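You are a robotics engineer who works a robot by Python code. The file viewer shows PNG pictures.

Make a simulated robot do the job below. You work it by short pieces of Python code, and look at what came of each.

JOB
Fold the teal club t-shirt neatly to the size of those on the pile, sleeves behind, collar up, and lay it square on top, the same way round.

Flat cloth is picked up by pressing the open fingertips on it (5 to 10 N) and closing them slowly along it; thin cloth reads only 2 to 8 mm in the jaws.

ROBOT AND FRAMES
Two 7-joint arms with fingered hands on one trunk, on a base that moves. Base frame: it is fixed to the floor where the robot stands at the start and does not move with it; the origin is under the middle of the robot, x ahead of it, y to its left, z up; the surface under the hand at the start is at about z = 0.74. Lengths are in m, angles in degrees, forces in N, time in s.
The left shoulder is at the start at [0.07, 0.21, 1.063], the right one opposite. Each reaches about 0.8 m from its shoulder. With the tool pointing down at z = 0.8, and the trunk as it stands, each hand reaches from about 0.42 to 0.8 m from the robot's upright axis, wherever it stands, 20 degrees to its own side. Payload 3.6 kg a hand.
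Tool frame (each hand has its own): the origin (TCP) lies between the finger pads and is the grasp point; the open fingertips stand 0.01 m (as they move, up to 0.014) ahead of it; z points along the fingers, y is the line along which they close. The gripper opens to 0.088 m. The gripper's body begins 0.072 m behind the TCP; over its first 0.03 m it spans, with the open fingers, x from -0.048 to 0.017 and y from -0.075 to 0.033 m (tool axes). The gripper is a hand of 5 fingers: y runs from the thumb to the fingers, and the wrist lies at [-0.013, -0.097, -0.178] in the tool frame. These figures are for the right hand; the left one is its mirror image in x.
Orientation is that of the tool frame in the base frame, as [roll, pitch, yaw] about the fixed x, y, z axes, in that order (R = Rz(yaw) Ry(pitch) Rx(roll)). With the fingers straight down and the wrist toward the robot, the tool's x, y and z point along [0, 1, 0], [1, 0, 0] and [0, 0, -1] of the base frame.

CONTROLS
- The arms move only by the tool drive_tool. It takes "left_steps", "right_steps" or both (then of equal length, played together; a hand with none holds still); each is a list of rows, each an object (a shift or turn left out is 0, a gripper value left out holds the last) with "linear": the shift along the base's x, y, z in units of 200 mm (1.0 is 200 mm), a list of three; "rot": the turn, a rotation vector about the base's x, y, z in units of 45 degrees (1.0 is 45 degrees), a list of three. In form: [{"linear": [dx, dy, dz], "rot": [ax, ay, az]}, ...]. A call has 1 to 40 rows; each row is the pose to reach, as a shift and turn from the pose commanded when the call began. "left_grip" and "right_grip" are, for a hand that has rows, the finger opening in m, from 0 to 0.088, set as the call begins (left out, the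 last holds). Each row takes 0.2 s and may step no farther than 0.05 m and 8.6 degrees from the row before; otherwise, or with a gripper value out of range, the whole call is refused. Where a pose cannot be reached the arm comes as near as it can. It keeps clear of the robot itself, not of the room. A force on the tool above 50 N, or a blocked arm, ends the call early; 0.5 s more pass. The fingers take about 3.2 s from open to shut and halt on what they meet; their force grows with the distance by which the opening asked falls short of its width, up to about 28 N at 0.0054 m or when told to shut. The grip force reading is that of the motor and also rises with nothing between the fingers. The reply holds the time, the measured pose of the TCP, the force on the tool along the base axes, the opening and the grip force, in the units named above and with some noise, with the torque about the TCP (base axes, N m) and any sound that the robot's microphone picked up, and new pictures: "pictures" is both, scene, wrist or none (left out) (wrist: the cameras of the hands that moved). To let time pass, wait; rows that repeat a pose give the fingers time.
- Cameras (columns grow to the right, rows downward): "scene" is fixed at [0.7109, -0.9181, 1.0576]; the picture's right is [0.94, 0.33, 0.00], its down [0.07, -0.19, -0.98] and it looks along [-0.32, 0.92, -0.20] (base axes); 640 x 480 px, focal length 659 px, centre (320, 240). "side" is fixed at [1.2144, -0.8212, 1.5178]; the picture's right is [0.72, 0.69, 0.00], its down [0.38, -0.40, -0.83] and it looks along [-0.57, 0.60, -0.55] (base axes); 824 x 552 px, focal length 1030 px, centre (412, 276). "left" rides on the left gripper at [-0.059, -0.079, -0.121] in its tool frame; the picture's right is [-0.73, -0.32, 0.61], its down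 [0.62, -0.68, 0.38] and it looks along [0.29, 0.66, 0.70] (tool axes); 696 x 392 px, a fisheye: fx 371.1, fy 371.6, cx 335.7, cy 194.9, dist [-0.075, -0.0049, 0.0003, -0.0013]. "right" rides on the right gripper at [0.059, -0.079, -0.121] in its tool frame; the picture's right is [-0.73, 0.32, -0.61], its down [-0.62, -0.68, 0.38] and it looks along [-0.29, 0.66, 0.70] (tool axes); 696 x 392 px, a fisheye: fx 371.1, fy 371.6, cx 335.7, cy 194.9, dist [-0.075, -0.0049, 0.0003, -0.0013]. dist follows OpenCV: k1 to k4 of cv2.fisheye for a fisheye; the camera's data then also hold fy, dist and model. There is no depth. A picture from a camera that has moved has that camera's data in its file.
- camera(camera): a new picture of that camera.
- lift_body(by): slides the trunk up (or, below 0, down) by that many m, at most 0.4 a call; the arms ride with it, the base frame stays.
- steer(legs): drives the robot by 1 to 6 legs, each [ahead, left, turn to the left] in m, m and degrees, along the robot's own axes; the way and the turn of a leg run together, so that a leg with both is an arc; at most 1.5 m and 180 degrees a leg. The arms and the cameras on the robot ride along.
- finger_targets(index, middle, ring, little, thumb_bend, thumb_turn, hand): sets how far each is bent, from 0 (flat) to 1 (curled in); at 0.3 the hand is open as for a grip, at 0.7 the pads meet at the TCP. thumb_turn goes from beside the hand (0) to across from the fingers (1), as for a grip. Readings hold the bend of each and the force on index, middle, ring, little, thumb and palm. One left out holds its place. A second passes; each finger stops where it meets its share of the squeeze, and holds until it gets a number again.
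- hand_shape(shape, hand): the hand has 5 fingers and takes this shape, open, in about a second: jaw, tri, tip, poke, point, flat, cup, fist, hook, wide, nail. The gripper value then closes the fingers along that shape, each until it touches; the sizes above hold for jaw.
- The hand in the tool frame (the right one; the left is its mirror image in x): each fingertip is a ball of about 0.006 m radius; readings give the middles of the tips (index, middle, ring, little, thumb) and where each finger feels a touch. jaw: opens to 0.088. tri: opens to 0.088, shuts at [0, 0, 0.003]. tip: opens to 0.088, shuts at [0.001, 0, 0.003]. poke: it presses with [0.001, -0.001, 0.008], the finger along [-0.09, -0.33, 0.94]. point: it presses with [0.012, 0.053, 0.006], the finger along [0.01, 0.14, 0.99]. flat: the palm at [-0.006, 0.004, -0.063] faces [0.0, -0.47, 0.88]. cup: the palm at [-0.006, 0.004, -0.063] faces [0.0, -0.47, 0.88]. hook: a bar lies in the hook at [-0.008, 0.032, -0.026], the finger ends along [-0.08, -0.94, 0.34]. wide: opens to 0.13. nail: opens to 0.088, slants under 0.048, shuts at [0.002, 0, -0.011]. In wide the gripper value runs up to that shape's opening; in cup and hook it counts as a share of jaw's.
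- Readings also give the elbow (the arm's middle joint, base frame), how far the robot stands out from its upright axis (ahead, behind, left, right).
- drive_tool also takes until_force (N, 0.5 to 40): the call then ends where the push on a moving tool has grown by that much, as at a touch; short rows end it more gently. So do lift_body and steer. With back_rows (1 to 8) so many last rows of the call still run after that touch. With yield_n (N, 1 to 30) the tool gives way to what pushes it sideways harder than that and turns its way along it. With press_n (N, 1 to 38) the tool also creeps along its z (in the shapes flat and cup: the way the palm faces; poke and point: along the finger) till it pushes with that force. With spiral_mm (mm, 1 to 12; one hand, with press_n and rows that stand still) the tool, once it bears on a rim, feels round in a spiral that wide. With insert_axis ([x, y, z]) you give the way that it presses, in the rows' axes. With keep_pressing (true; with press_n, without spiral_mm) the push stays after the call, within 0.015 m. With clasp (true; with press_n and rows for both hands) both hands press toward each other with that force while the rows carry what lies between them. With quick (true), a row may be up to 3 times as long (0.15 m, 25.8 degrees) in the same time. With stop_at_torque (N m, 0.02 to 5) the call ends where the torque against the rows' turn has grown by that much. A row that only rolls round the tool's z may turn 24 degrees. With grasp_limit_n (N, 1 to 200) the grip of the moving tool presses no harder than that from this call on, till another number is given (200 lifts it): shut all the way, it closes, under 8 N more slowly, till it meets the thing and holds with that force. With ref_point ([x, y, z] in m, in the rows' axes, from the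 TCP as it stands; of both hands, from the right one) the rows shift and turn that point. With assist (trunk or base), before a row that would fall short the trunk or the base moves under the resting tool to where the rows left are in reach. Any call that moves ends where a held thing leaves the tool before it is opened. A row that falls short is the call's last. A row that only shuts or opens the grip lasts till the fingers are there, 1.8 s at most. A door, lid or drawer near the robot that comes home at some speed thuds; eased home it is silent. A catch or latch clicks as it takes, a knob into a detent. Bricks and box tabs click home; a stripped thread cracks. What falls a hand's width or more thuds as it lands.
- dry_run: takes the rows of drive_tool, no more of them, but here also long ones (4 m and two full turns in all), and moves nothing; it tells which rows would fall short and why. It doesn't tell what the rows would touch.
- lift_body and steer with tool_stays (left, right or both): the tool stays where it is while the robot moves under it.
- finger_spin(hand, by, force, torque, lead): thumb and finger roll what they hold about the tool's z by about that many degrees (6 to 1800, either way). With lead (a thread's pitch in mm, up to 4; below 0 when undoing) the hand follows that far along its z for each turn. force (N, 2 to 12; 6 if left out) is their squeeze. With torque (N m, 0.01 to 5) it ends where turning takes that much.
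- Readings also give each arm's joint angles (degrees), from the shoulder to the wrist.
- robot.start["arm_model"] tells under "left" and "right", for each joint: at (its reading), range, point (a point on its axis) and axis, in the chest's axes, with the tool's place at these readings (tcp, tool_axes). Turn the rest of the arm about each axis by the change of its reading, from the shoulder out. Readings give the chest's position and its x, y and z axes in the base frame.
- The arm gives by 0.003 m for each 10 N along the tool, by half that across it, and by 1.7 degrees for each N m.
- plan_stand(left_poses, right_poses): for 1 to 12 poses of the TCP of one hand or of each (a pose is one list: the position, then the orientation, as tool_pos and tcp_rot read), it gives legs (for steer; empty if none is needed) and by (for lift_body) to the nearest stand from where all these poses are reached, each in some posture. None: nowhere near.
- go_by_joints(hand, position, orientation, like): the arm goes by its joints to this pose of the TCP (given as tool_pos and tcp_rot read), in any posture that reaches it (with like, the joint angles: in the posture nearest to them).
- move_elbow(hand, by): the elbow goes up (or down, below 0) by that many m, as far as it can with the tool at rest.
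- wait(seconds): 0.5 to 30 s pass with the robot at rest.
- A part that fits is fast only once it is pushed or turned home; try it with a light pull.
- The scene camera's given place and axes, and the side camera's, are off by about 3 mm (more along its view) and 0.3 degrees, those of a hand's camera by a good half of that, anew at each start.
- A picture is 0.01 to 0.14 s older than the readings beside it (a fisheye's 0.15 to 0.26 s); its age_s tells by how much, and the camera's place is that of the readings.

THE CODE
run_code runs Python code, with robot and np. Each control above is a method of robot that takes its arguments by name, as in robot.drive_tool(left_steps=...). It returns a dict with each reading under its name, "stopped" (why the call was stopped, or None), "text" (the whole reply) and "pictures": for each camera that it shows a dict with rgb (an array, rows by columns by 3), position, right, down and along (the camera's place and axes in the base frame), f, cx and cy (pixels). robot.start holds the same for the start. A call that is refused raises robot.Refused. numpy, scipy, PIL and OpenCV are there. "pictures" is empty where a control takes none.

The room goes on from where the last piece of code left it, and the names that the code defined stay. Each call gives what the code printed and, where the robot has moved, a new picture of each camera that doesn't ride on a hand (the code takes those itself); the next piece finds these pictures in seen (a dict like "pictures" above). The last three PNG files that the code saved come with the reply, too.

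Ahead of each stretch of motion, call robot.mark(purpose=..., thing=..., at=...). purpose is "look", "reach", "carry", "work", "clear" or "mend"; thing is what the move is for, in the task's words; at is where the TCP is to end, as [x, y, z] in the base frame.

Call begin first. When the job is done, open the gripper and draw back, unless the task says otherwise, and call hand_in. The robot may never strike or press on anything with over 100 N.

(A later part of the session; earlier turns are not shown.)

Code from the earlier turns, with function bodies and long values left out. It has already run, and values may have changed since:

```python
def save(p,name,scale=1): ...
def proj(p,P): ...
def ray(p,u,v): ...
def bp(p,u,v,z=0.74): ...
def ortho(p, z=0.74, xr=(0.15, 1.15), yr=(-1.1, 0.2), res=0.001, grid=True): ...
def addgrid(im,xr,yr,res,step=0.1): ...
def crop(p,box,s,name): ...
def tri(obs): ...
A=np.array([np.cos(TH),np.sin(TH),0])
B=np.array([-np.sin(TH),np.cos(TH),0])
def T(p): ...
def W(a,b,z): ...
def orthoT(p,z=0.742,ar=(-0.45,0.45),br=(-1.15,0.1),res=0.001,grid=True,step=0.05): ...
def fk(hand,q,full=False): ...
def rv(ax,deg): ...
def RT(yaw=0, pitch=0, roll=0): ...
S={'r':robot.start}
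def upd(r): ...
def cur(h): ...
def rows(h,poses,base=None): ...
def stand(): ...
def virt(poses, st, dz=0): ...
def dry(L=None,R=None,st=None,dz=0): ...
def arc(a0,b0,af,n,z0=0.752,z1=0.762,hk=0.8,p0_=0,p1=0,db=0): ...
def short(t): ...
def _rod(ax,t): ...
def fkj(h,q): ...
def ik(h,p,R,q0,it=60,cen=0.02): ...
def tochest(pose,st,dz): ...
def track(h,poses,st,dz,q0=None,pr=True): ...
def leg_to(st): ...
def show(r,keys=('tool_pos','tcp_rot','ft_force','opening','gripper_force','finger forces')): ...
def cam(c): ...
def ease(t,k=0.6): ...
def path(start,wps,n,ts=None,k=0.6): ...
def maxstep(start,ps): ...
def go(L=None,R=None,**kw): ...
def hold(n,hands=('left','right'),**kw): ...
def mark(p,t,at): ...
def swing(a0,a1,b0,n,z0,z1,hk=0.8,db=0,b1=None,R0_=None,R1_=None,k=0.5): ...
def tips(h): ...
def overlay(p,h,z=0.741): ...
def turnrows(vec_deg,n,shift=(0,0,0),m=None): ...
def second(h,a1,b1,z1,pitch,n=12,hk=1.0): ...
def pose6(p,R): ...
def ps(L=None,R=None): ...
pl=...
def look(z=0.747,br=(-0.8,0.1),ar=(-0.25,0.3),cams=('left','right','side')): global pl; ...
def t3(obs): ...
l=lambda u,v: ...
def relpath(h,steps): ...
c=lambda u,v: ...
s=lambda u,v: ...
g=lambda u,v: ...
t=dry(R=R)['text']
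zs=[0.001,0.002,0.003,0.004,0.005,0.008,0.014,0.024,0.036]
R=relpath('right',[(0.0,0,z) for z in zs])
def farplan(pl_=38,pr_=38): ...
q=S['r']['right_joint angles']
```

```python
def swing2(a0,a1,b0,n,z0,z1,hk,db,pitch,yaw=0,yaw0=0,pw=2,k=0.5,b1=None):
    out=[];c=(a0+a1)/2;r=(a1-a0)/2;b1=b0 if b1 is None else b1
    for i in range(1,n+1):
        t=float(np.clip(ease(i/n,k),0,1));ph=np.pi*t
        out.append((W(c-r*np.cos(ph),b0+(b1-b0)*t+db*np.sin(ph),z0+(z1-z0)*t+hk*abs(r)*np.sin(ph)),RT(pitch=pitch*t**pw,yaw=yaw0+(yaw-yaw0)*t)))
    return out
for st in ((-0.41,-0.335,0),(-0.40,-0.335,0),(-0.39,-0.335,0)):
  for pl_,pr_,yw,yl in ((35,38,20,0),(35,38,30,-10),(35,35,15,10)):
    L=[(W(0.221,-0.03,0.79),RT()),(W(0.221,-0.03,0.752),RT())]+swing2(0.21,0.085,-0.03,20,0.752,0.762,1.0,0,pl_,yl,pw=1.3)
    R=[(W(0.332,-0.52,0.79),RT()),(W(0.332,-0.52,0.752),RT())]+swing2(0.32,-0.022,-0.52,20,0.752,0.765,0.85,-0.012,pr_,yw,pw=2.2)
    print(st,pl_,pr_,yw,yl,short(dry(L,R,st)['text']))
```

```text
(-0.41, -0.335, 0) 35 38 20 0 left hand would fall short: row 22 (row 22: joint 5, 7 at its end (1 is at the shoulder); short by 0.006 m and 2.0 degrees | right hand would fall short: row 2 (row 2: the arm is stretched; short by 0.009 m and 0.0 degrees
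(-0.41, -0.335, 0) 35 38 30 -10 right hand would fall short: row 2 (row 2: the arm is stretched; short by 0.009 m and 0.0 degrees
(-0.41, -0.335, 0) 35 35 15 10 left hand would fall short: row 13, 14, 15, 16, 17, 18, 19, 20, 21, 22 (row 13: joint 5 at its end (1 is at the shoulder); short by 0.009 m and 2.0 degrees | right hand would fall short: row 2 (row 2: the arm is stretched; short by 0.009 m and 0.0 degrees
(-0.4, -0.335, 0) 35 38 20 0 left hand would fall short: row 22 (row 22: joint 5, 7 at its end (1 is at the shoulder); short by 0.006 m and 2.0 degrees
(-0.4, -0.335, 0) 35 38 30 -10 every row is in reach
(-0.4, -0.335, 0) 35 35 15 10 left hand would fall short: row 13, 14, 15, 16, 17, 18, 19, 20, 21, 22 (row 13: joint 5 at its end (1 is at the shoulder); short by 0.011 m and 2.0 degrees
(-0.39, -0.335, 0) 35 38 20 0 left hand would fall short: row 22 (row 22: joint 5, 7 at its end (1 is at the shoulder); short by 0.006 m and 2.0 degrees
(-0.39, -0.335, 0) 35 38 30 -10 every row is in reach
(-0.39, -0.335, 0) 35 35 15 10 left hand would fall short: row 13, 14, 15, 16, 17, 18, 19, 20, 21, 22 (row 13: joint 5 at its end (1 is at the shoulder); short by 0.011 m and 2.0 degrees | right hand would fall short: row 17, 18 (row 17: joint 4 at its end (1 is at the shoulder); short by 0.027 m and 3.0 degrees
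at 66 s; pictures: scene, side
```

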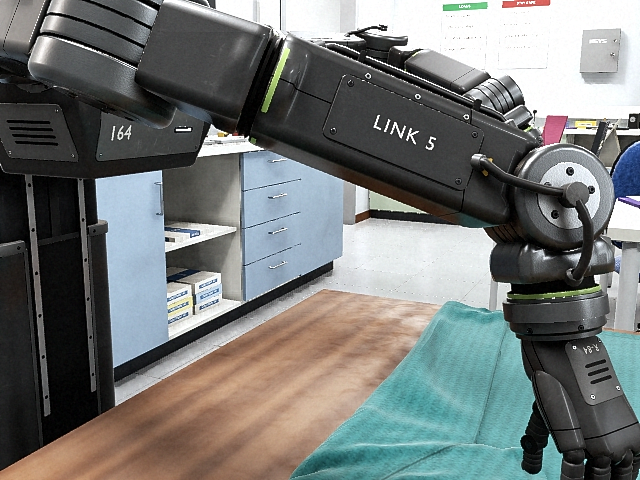

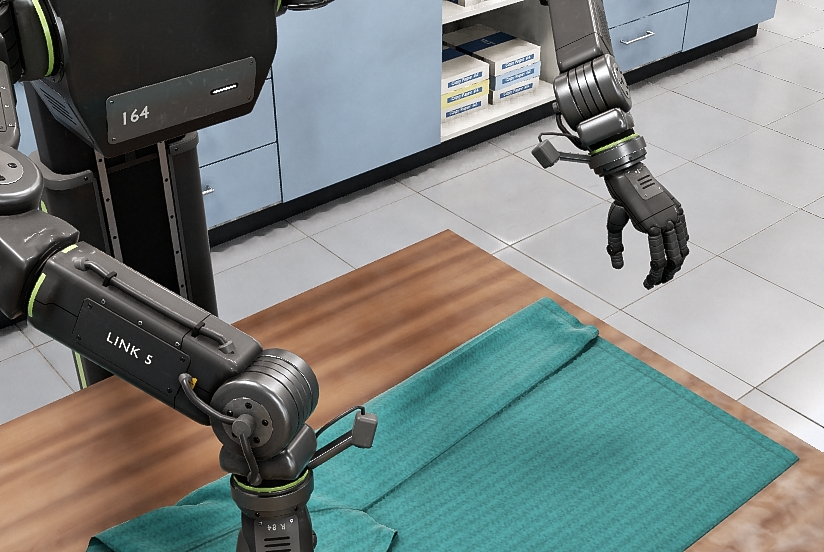

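```python
mark('reach','far sleeve and hem corner of the teal t-shirt',W(0.332,-0.52,0.752))
r=upd(robot.steer(legs=[leg_to((-0.393,-0.34,0))]));show(r)
L=path(cur('left'),[(W(0.219,-0.03,0.785),RT())],8)
R=path(cur('right'),[(W(0.30,-0.528,0.80),RT(yaw=-12,pitch=-8)),(W(0.328,-0.52,0.785),RT())],8)
t=dry(L,R)['text'];print(short(t),maxstep(cur('left'),L),maxstep(cur('right'),R))
if 'fall short' not in t and not r['stopped']:
    r=go(L,R,left_grip=0.03);look(z=0.742,ar=(0.05,0.45),cams=('left','right'))
    overlay(pl['left'],'left').save('a.png');overlay(pl['right'],'right').save('b.png');print(r['left_torque'],r['right_torque'])
```

```text
t 68.5 stopped None stand [-0.389 -0.333] 0.1 chest z 1.1341
left T [ 0.1799 -0.0349  0.8856] rot [ 0.1 -0.1 -0.4] F [-0.6, -0.2, 0.1] op 0.0356 gf 0.0 ff [0.1, 0.1, 0.0, 0.0, 0.0, 0.0] q [  98.   62. -113.  103. -121.   48. -125.]
right T [ 0.2478 -0.5445  0.7992] rot [  9.   21.5 -32.6] F [-0.1, 0.5, -0.8] op 0.031 gf 0.0 ff [0.0, 0.0, 0.0, 0.0, 0.1, 0.0] q [  86.   25. -111.   55.   86.  -63.   68.]
every row is in reach (np.float64(0.0178), np.float64(0.1)) (np.float64(0.014), np.float64(6.7))
t 71.3 stopped None stand [-0.389 -0.333] 0.1 chest z 1.134
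left T [ 0.2193 -0.0298  0.7849] rot [0.  0.2 0.1] F [-0.5, 0.5, 0.5] op 0.031 gf 0.0 ff [0.0, 0.0, 0.0, 0.0, 0.1, 0.0] q [  84.   52. -114.   84. -126.   35. -122.]
right T [ 0.3281 -0.5197  0.785 ] rot [ 0.   0.1 -0. ] F [-0.3, 0.0, -0.4] op 0.031 gf 0.0 ff [0.1, 0.0, 0.0, 0.0, 0.0, 0.0] q [  80.   20. -110.   46.   73.  -36.   43.]
[-0.03, -0.02, -0.01] [0.0, -0.05, 0.0]
at 71 s; pictures: scene, side, c.png, a.png, b.png
```

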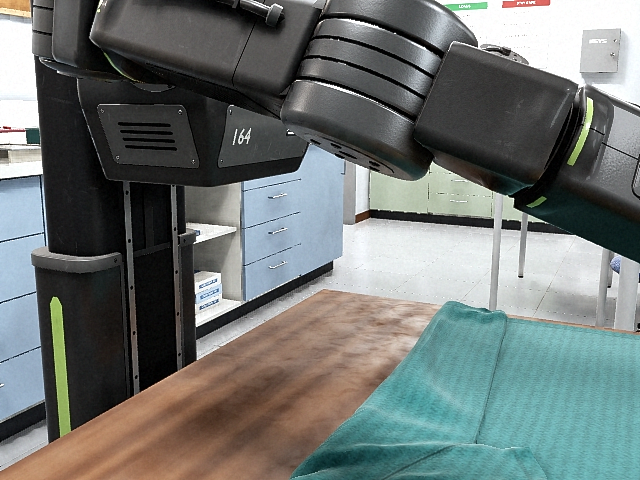

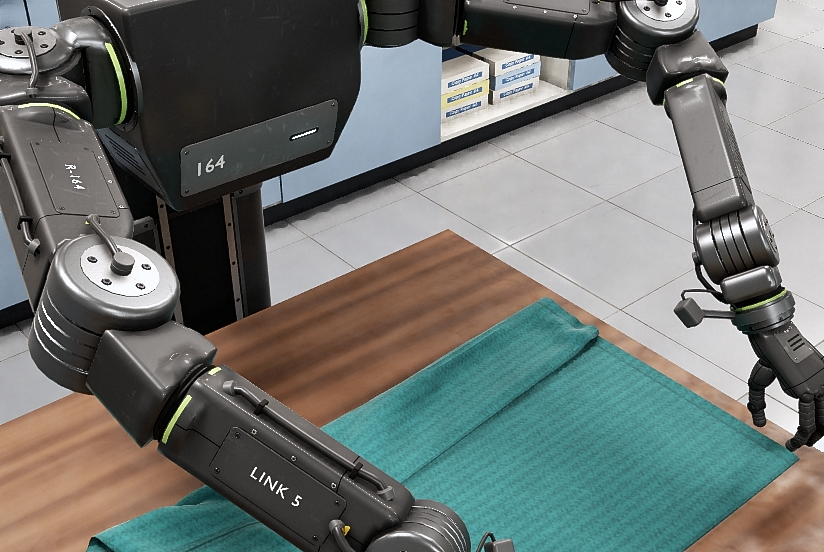

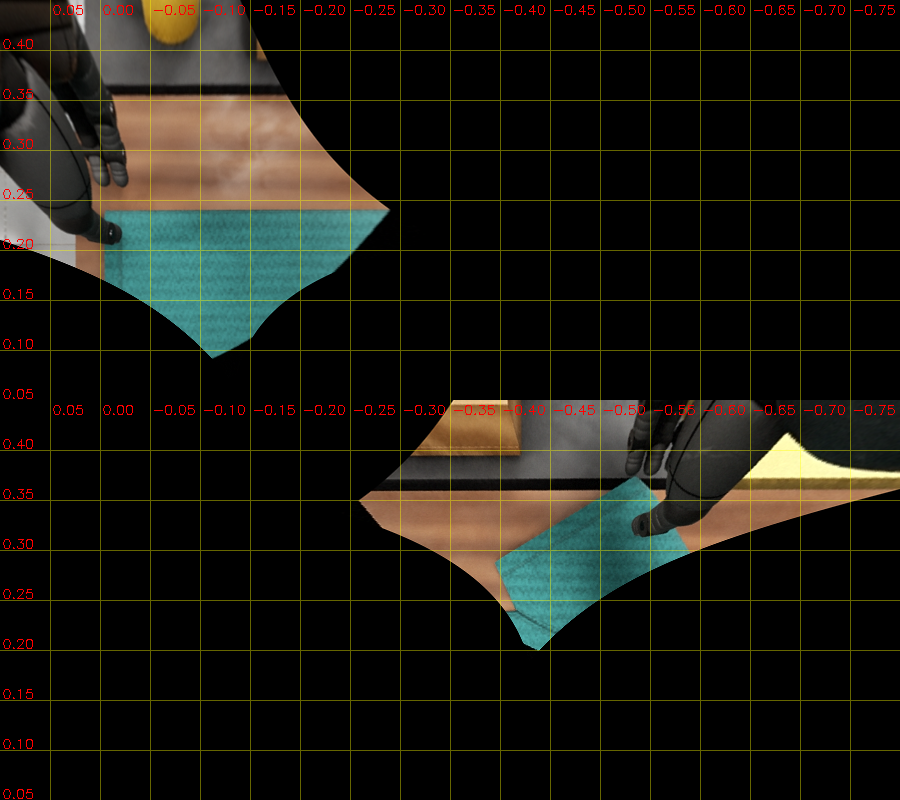

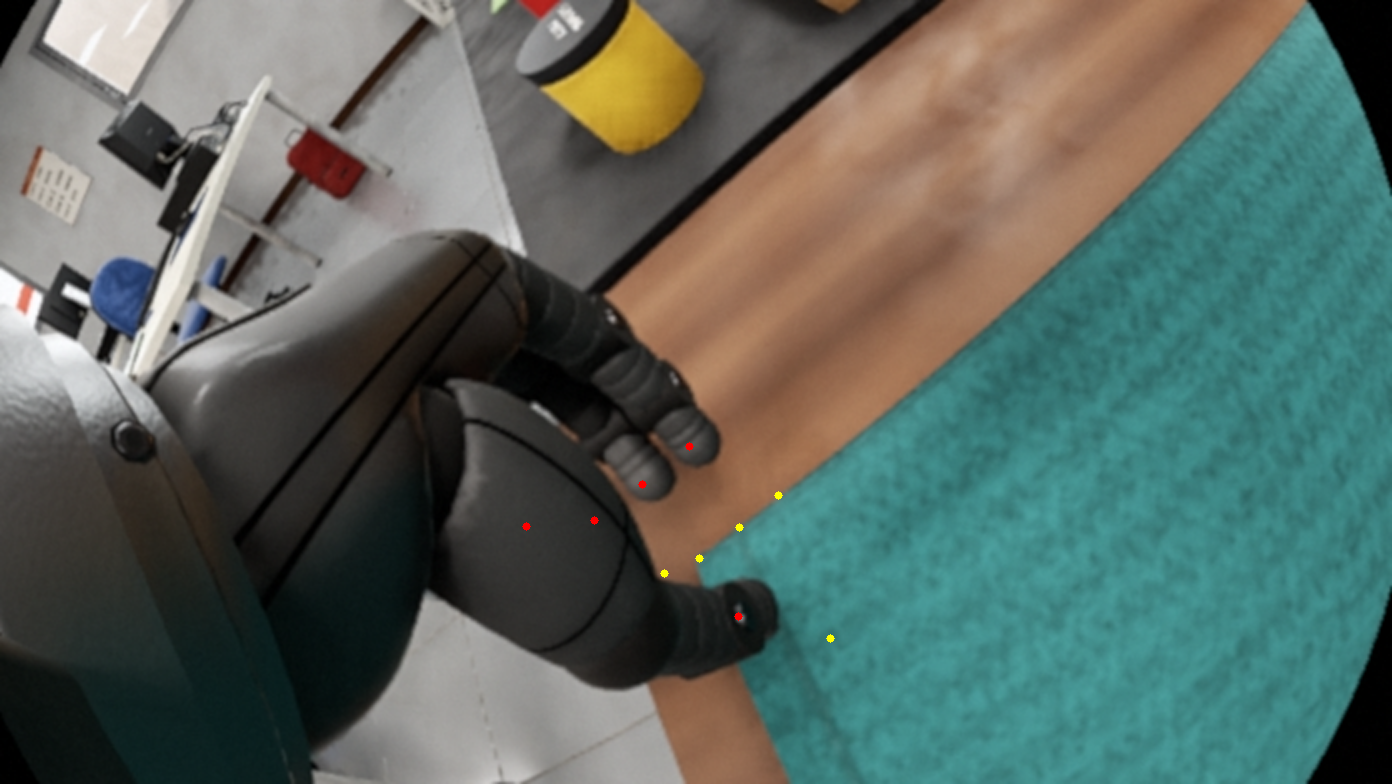

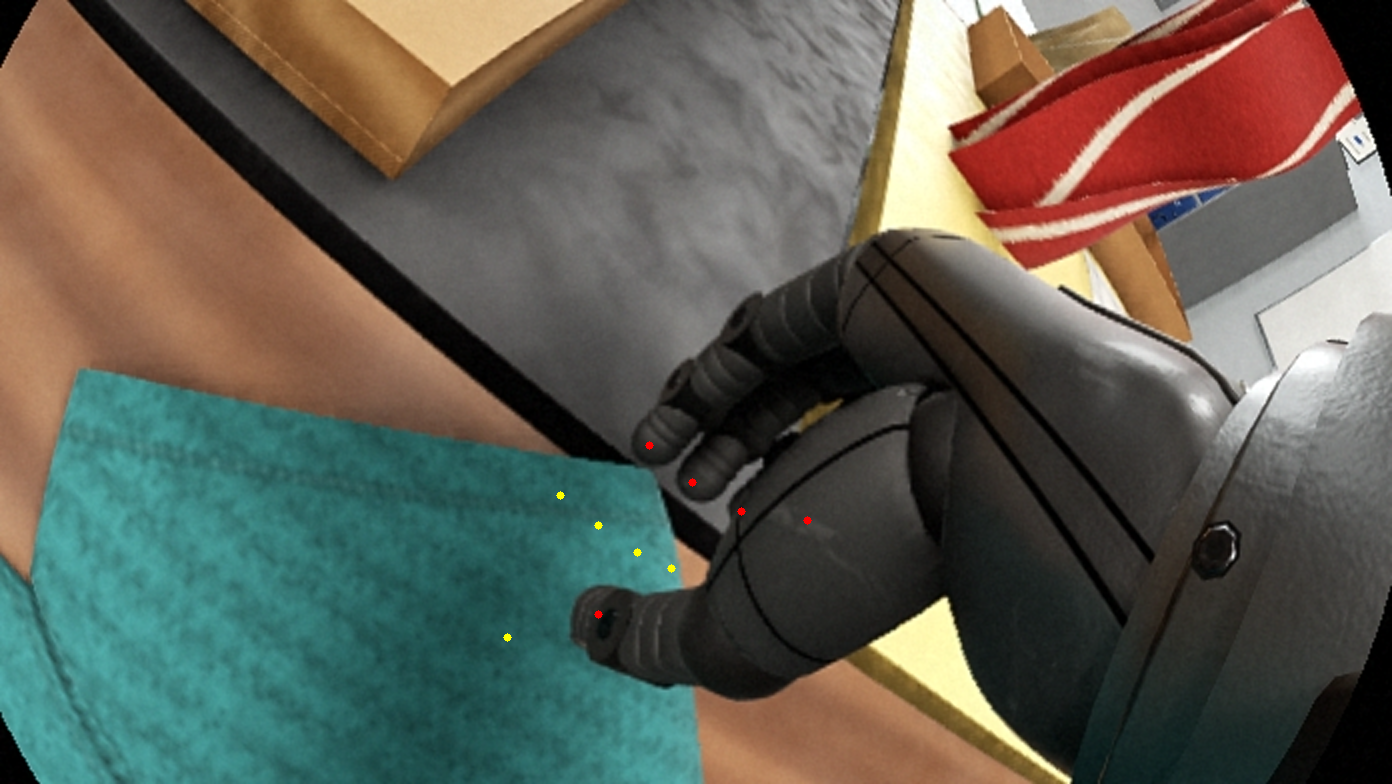

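```python
Lp=path(cur('left'),[(W(0.2135,-0.032,0.756),RT(pitch=0.6))],4)
Rp=path(cur('right'),[(W(0.331,-0.524,0.756),RT(pitch=0.2))],4)
r=go(Lp,Rp)
r=hold(6,press_n=7)
print(r['left_torque'],r['right_torque'])
pa={c:cam(c) for c in ('left','right')}
save(pa['left'],'a.png',2);save(pa['right'],'b.png',2)
```

```text
t 72.6 stopped None stand [-0.389 -0.333] 0.1 chest z 1.134
left T [ 0.2134 -0.0325  0.7559] rot [-0.3 -0.8  0.1] F [-0.4, 0.3, 0.3] op 0.031 gf 0.0 ff [0.0, 0.0, 0.0, 0.1, 0.0, 0.0] q [  80.   51. -112.   83. -133.   33. -117.]
right T [ 0.3306 -0.5246  0.7554] rot [ 0.   0.1 -0. ] F [0.0, 0.5, 0.5] op 0.031 gf 0.0 ff [0.1, 0.0, 0.1, 0.0, 0.1, 0.0] q [  76.   16. -108.   37.   76.  -33.   37.]
t 74.4 stopped None stand [-0.389 -0.333] 0.1 chest z 1.1341
left T [ 0.2131 -0.0321  0.7509] rot [-0.2 -0.7  0.1] F [0.6, 0.8, 7.4] op 0.031 gf 0.1 ff [0.1, 0.0, 0.0, 0.0, 0.0, 0.0] q [  79.   50. -112.   82. -133.   32. -117.]
right T [ 0.3312 -0.5242  0.7523] rot [ 0.2 -0.3 -0. ] F [-0.4, -0.3, 7.7] op 0.0261 gf 0.0 ff [0.1, 0.1, 0.0, 0.0, 0.0, 0.0] q [  75.   15. -107.   34.   76.  -32.   35.]
[-0.04, 0.14, -0.04] [-0.03, 0.0, -0.02]
at 74 s; pictures: scene, side, a.png, b.png
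```

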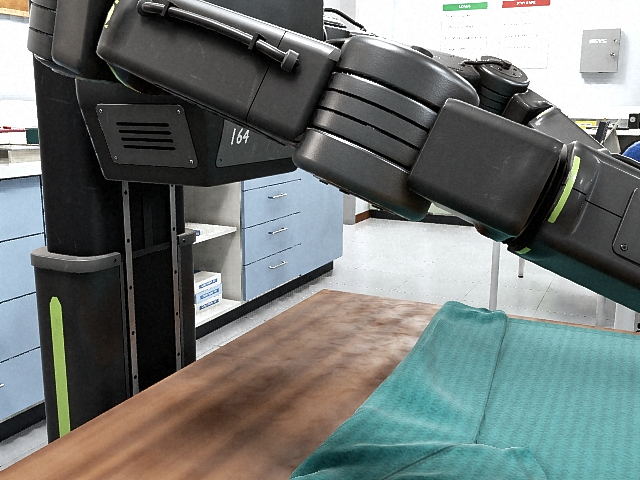

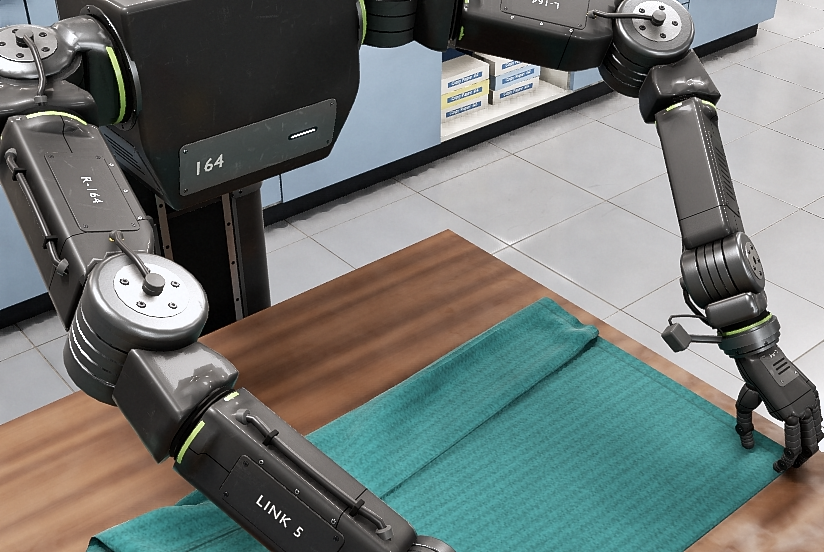

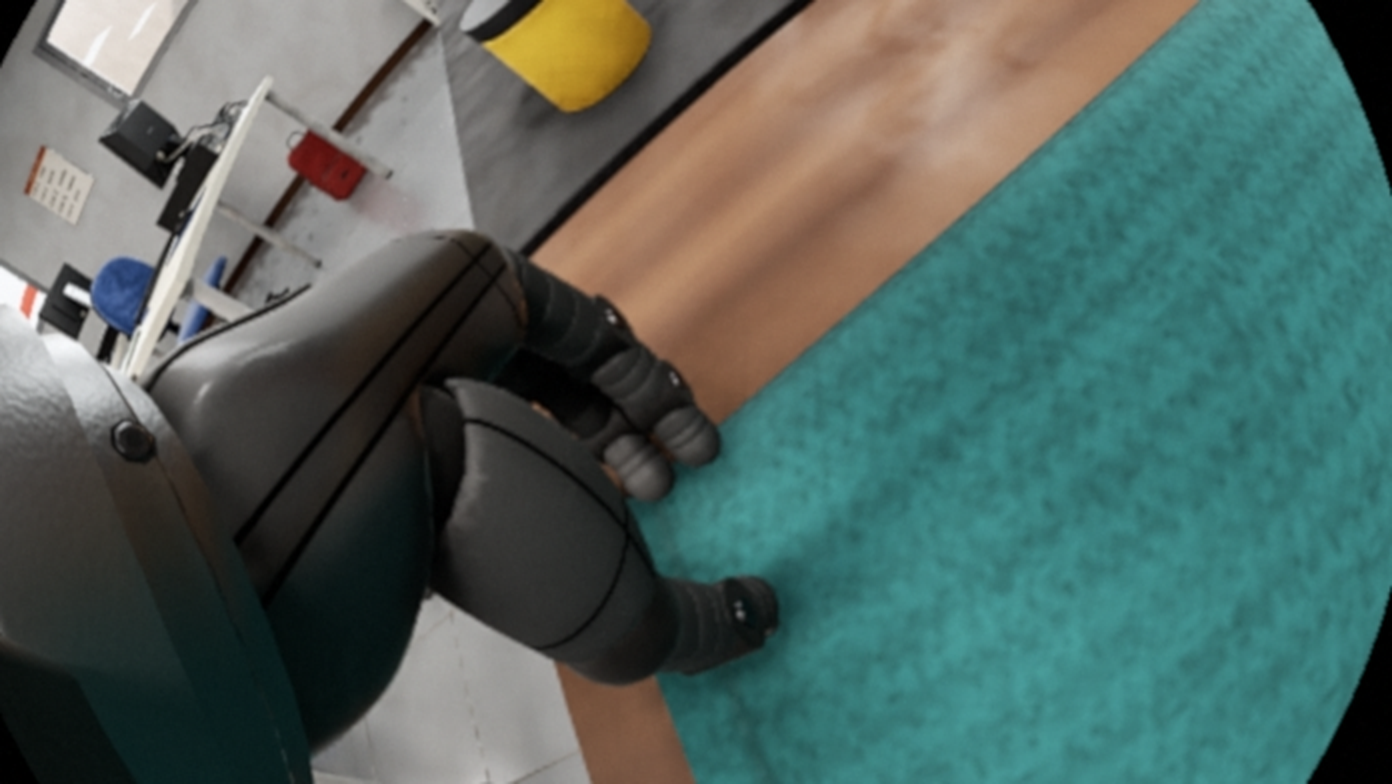

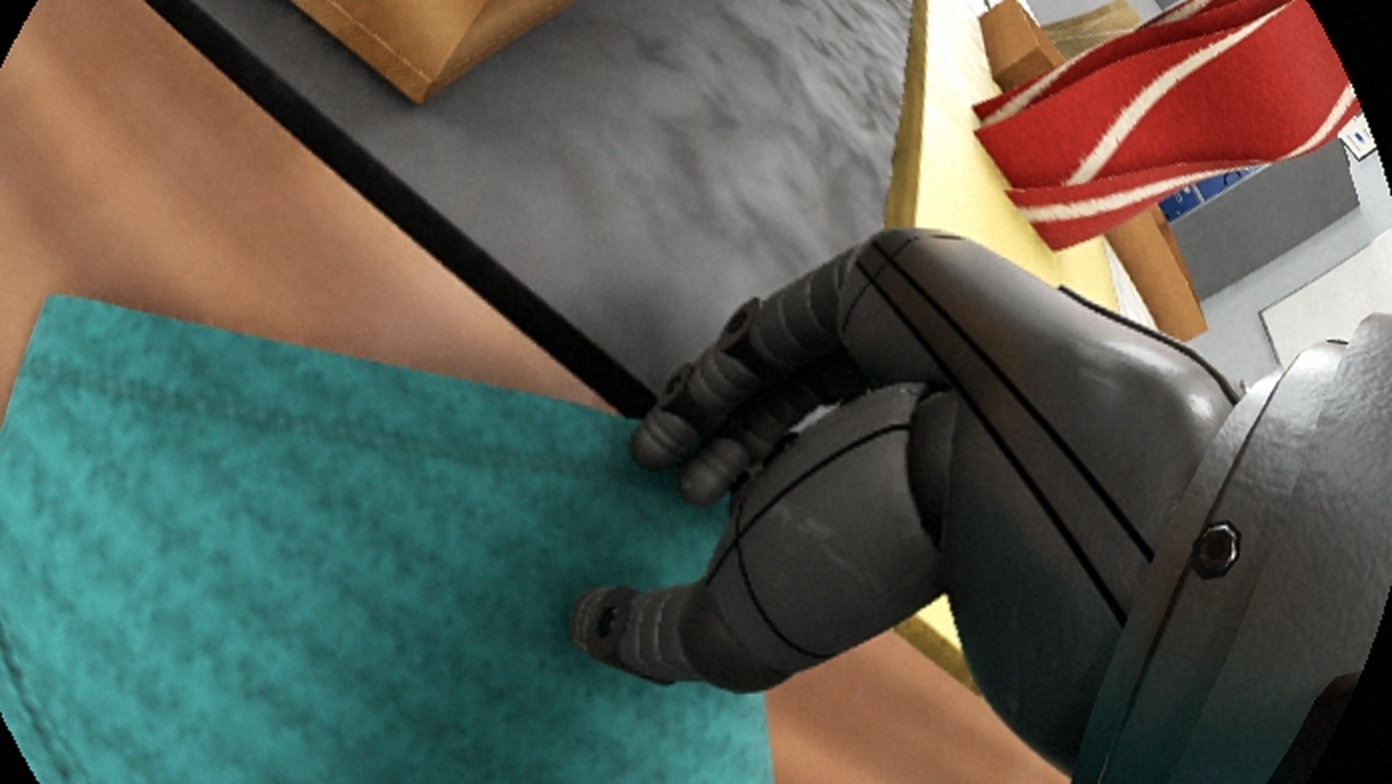

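```python
rl=turnrows((0,0,0),9,shift=-A*0.012,m=5)
for x in rl: x['rot']=[float(v) for v in B*1.0/45]
rr=turnrows((0,0,0),9,shift=-A*0.011,m=5)
r=upd(robot.drive_tool(left_steps=rl,right_steps=rr,press_n=7,left_grip=0,right_grip=0,grasp_limit_n=14));show(r)
print(r['left_fingertips'],r['right_fingertips'])
pa={c:cam(c) for c in ('left','right')}
save(pa['left'],'a.png',2);save(pa['right'],'b.png',2)
```

```text
t 76.8 stopped None stand [-0.389 -0.333] 0.1 chest z 1.1341
left T [ 0.2015 -0.0319  0.752 ] rot [0.  0.  0.1] F [-0.7, 0.2, 6.8] op 0.0 gf 14.3 ff [0.0, 0.0, 0.0, 0.1, 0.0, 0.0] q [  79.   52. -112.   85. -134.   33. -116.]
right T [ 0.3192 -0.5233  0.7523] rot [ 0.1 -0.2 -0. ] F [-0.2, 0.3, 5.9] op 0.0 gf 14.3 ff [0.0, 0.1, 0.1, 0.0, 0.0, 0.0] q [  76.   19. -109.   43.   71.  -33.   44.]
[[-0.0074, 0.0034, 0.0033], [0.0094, 0.003, 0.0043], [0.0239, -0.0011, 0.0002], [0.0362, 0.0005, -0.0101], [0.0005, -0.0073, 0.0044]] [[0.0047, 0.0028, 0.0041], [-0.0084, 0.0011, 0.0031], [-0.0231, -0.0006, 0.0007], [-0.0356, -0.0005, -0.0102], [-0.0015, -0.0053, 0.0028]]
at 77 s; pictures: scene, side, a.png, b.png
```

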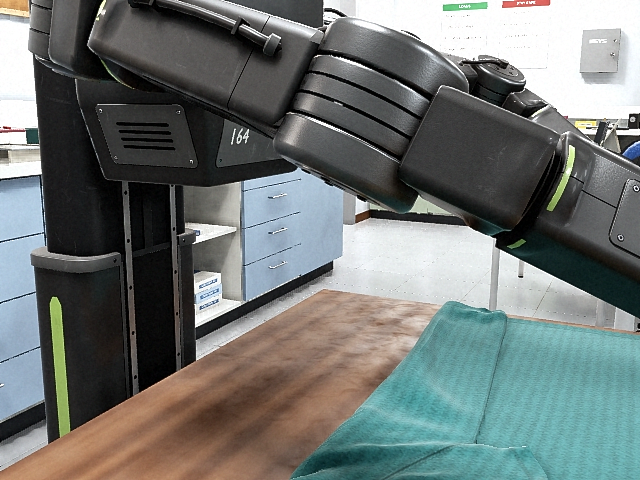

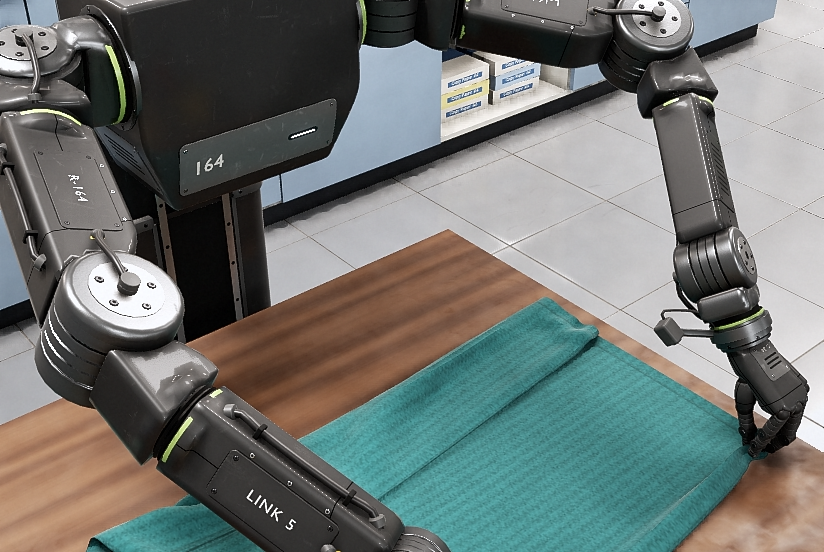

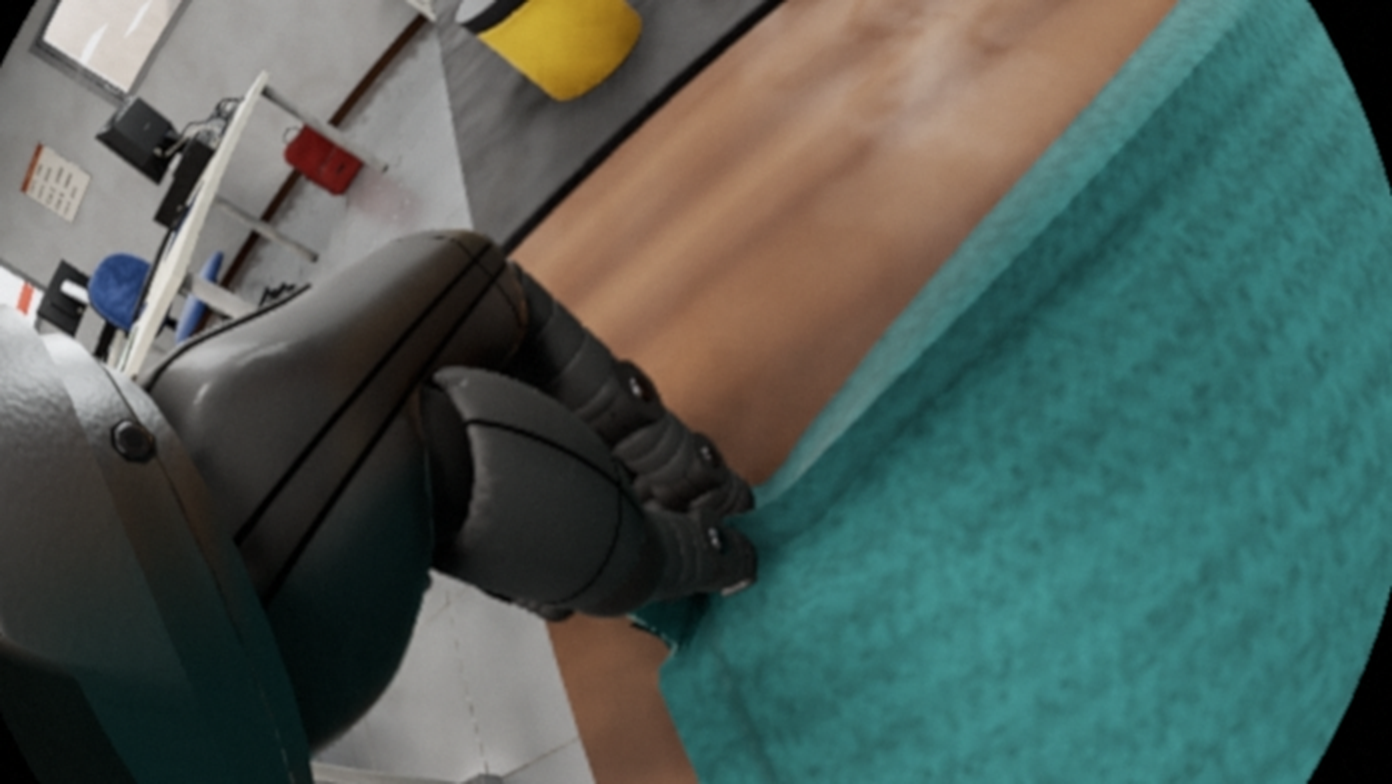

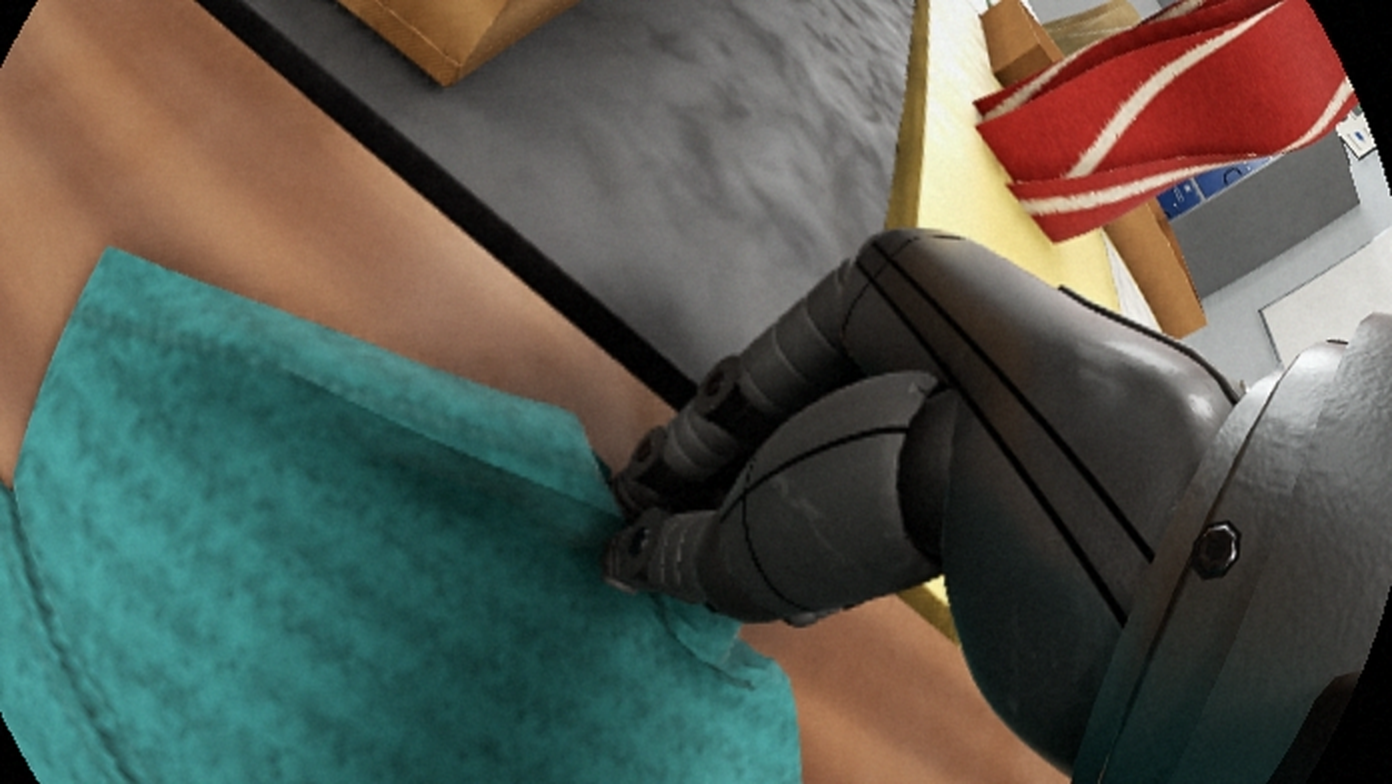

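```python
mark('work','far side and sleeve of the teal t-shirt',W(-0.025,-0.524,0.768))
Ls=swing2(0.2015,0.077,-0.032,24,0.752,0.762,1.05,0,36,-10,pw=1.2)
Rs=swing2(0.319,-0.025,-0.5233,24,0.752,0.768,0.85,-0.016,38,30,pw=2.2,b1=-0.527)
t=dry(Ls,Rs)['text'];print(short(t),maxstep(cur('left'),Ls),maxstep(cur('right'),Rs))
r=go(Ls[:12],Rs[:12]);look(ar=(-0.2,0.3))
```

```text
every row is in reach (np.float64(0.0105), np.float64(2.1)) (np.float64(0.0289), np.float64(3.1))
t 79.8 stopped None stand [-0.389 -0.333] 0.1 chest z 1.1337
left T [ 0.1395 -0.0326  0.8195] rot [ -2.5 -15.2  -5.4] F [-0.6, 0.1, 0.0] op 0.0 gf 14.5 ff [0.0, 0.0, 0.1, 0.0, 0.1, 0.1] q [  63.   73.  -91.  113. -164.   37. -105.]
right T [ 0.1469 -0.542   0.9038] rot [ 0.2 -8.4 14.8] F [0.7, -0.1, -0.3] op 0.0 gf 14.6 ff [0.0, 0.1, 0.0, 0.1, 0.0, 0.0] q [  96.   62. -110.  118.   44.  -46.   63.]
at 80 s; pictures: scene, side, a.png, b.png, c.png
```

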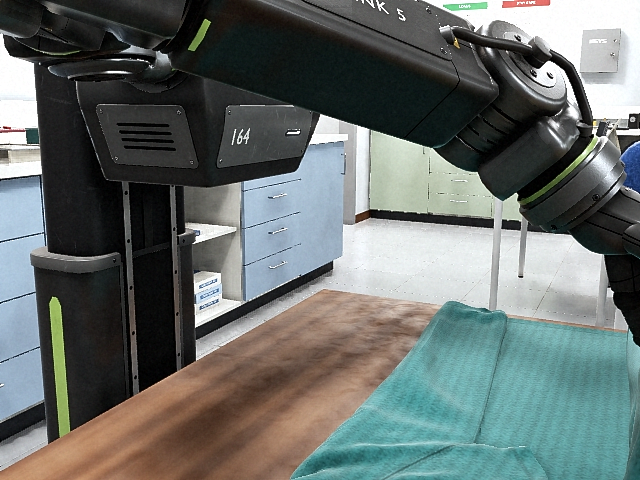

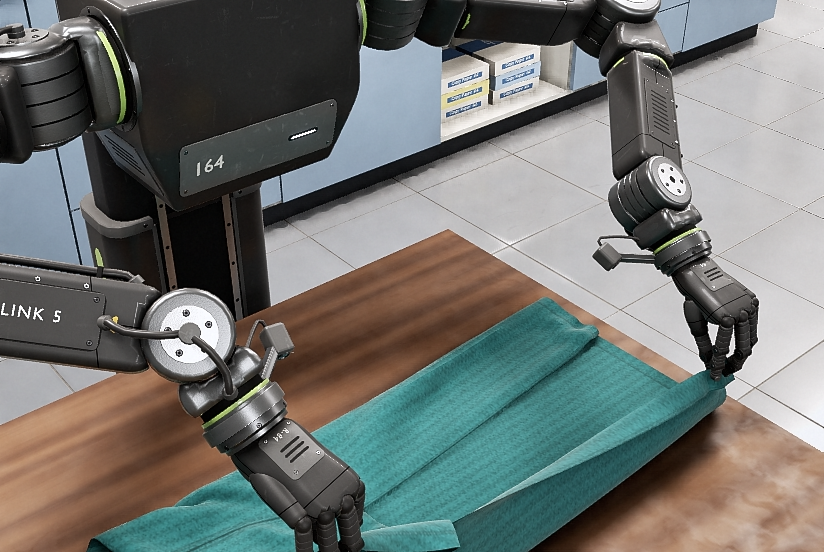

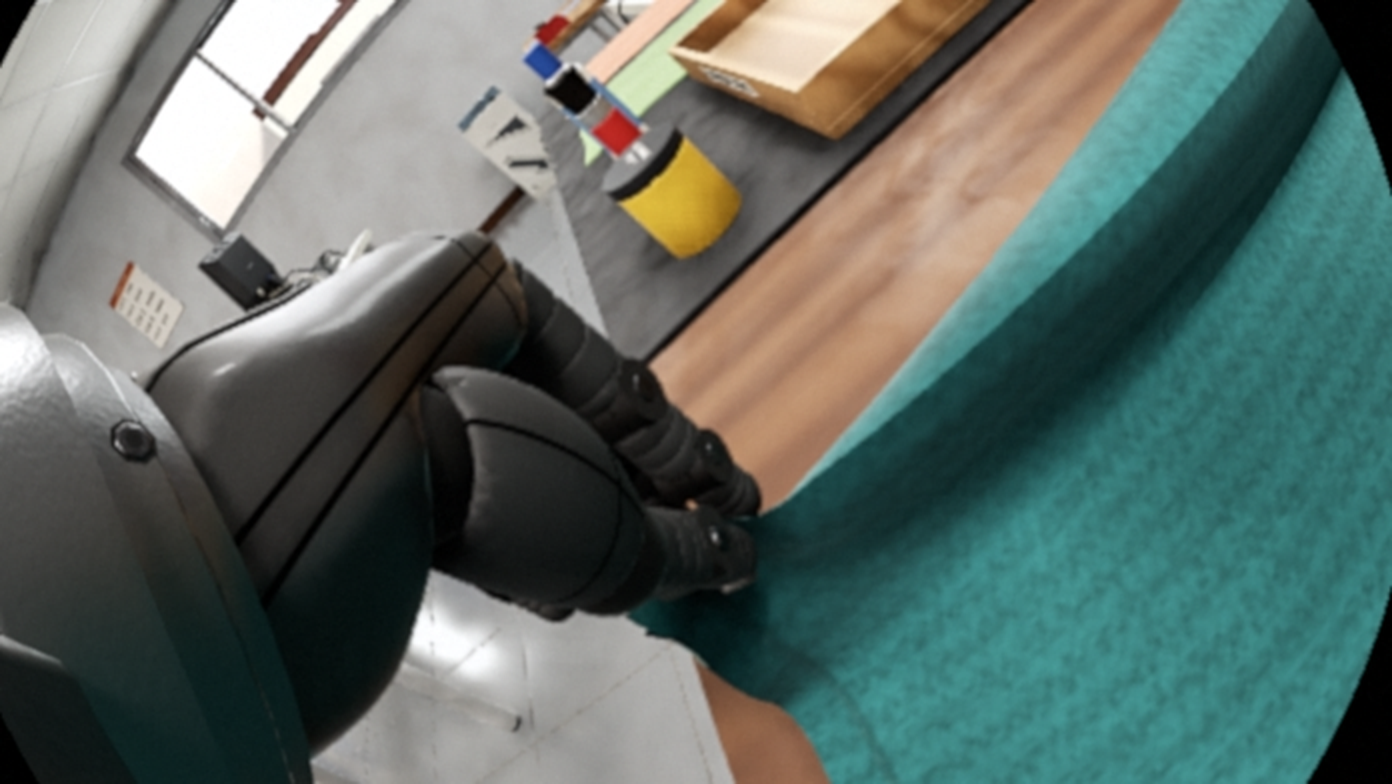

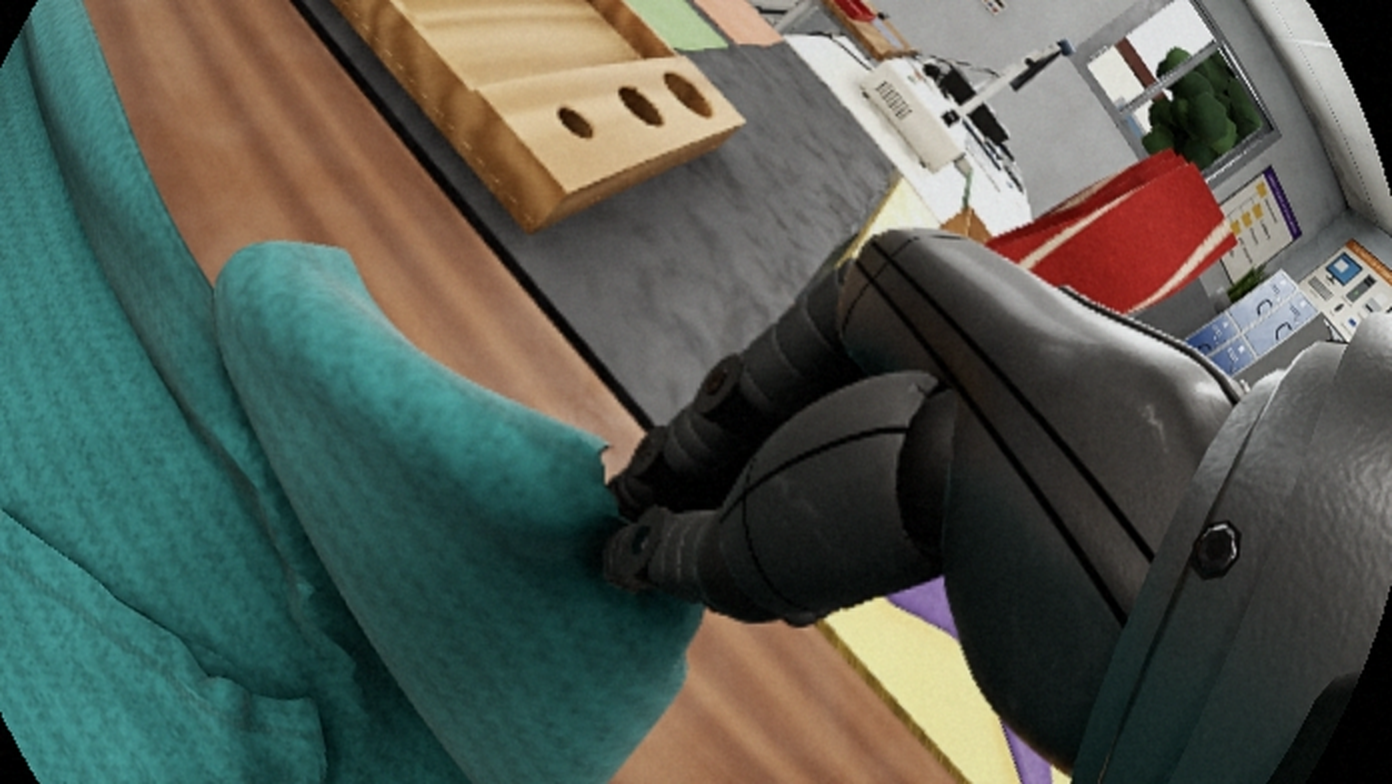

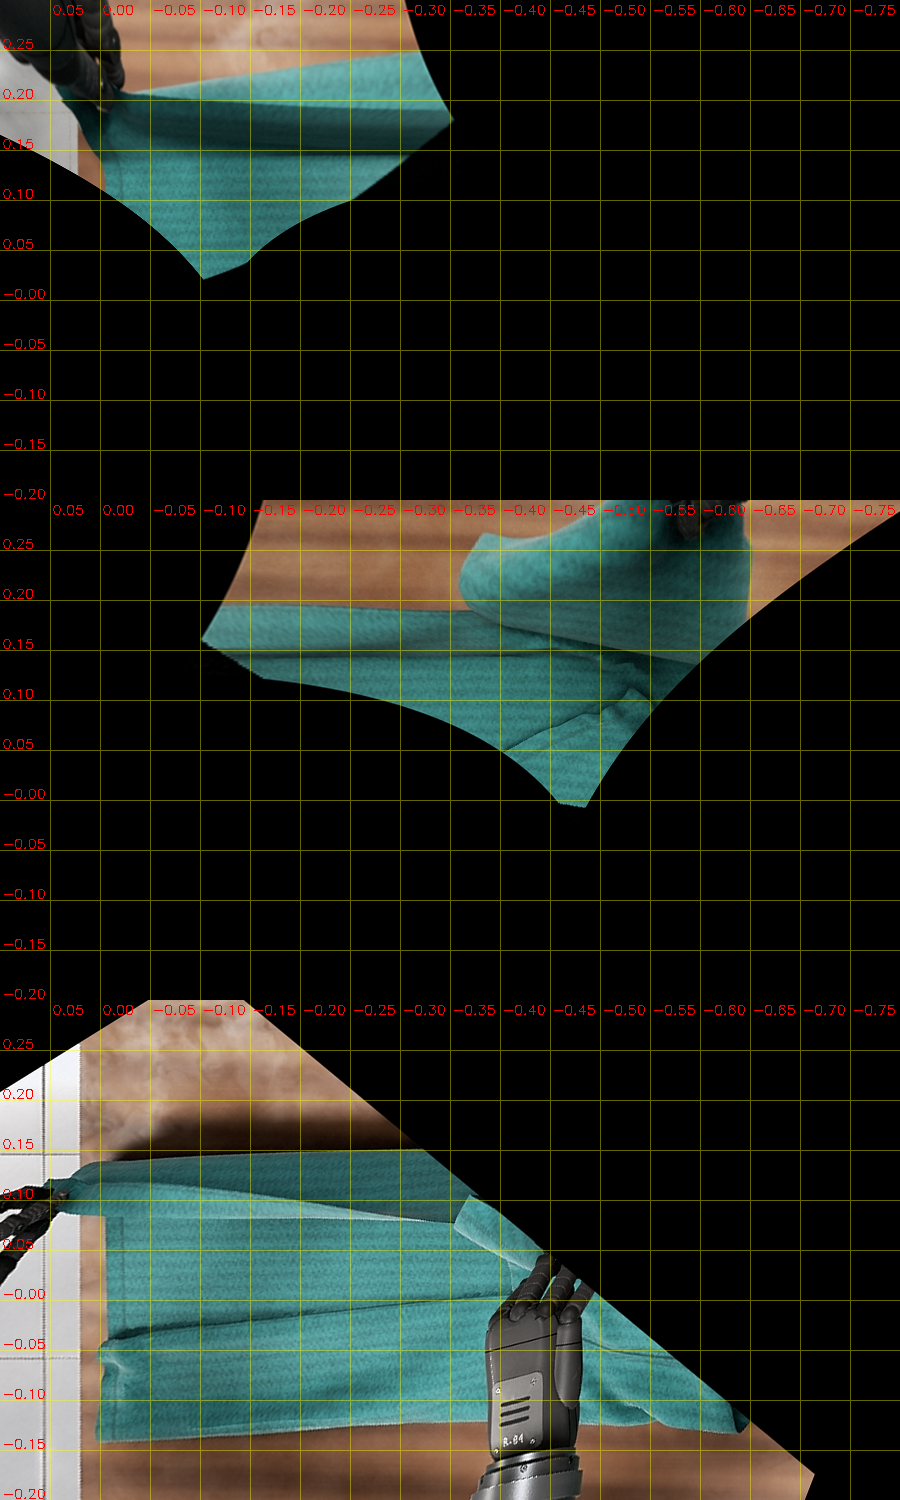

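```python
t=dry(Ls[12:],Rs[12:])['text'];print(short(t))
if 'fall short' not in t:
    r=go(Ls[12:],Rs[12:]);look(ar=(-0.2,0.25));print(r['left_fingertips'],r['right_fingertips'])
```

```text
every row is in reach
t 86.0 stopped None stand [-0.389 -0.333] 0.1 chest z 1.1338
left T [ 0.0768 -0.0322  0.7621] rot [ -7.2 -35.3  -9.4] F [-1.6, 0.2, 1.0] op 0.0 gf 13.6 ff [0.1, 0.1, 0.1, 0.0, 0.1, 0.1] q [ -23.   39.   -1.  112. -165.   12. -159.]
right T [-0.0248 -0.5276  0.7677] rot [  5.7 -38.   29. ] F [-0.4, -0.7, -0.1] op 0.0 gf 13.8 ff [0.0, 0.0, 0.0, 0.0, 0.1, 0.1] q [  51.   73. -118.  125.  -75.  -48.  130.]
[[-0.009, 0.0028, 0.0039], [0.0084, 0.0027, 0.0046], [0.0239, -0.0011, 0.0002], [0.0362, 0.0005, -0.0101], [-0.0013, -0.0053, 0.0048]] [[0.0055, 0.0038, 0.0035], [-0.0078, -0.0017, 0.0021], [-0.0231, -0.0006, 0.0007], [-0.0356, -0.0005, -0.0102], [-0.001, -0.0052, 0.0032]]
at 86 s; pictures: scene, side, a.png, b.png, c.png
```

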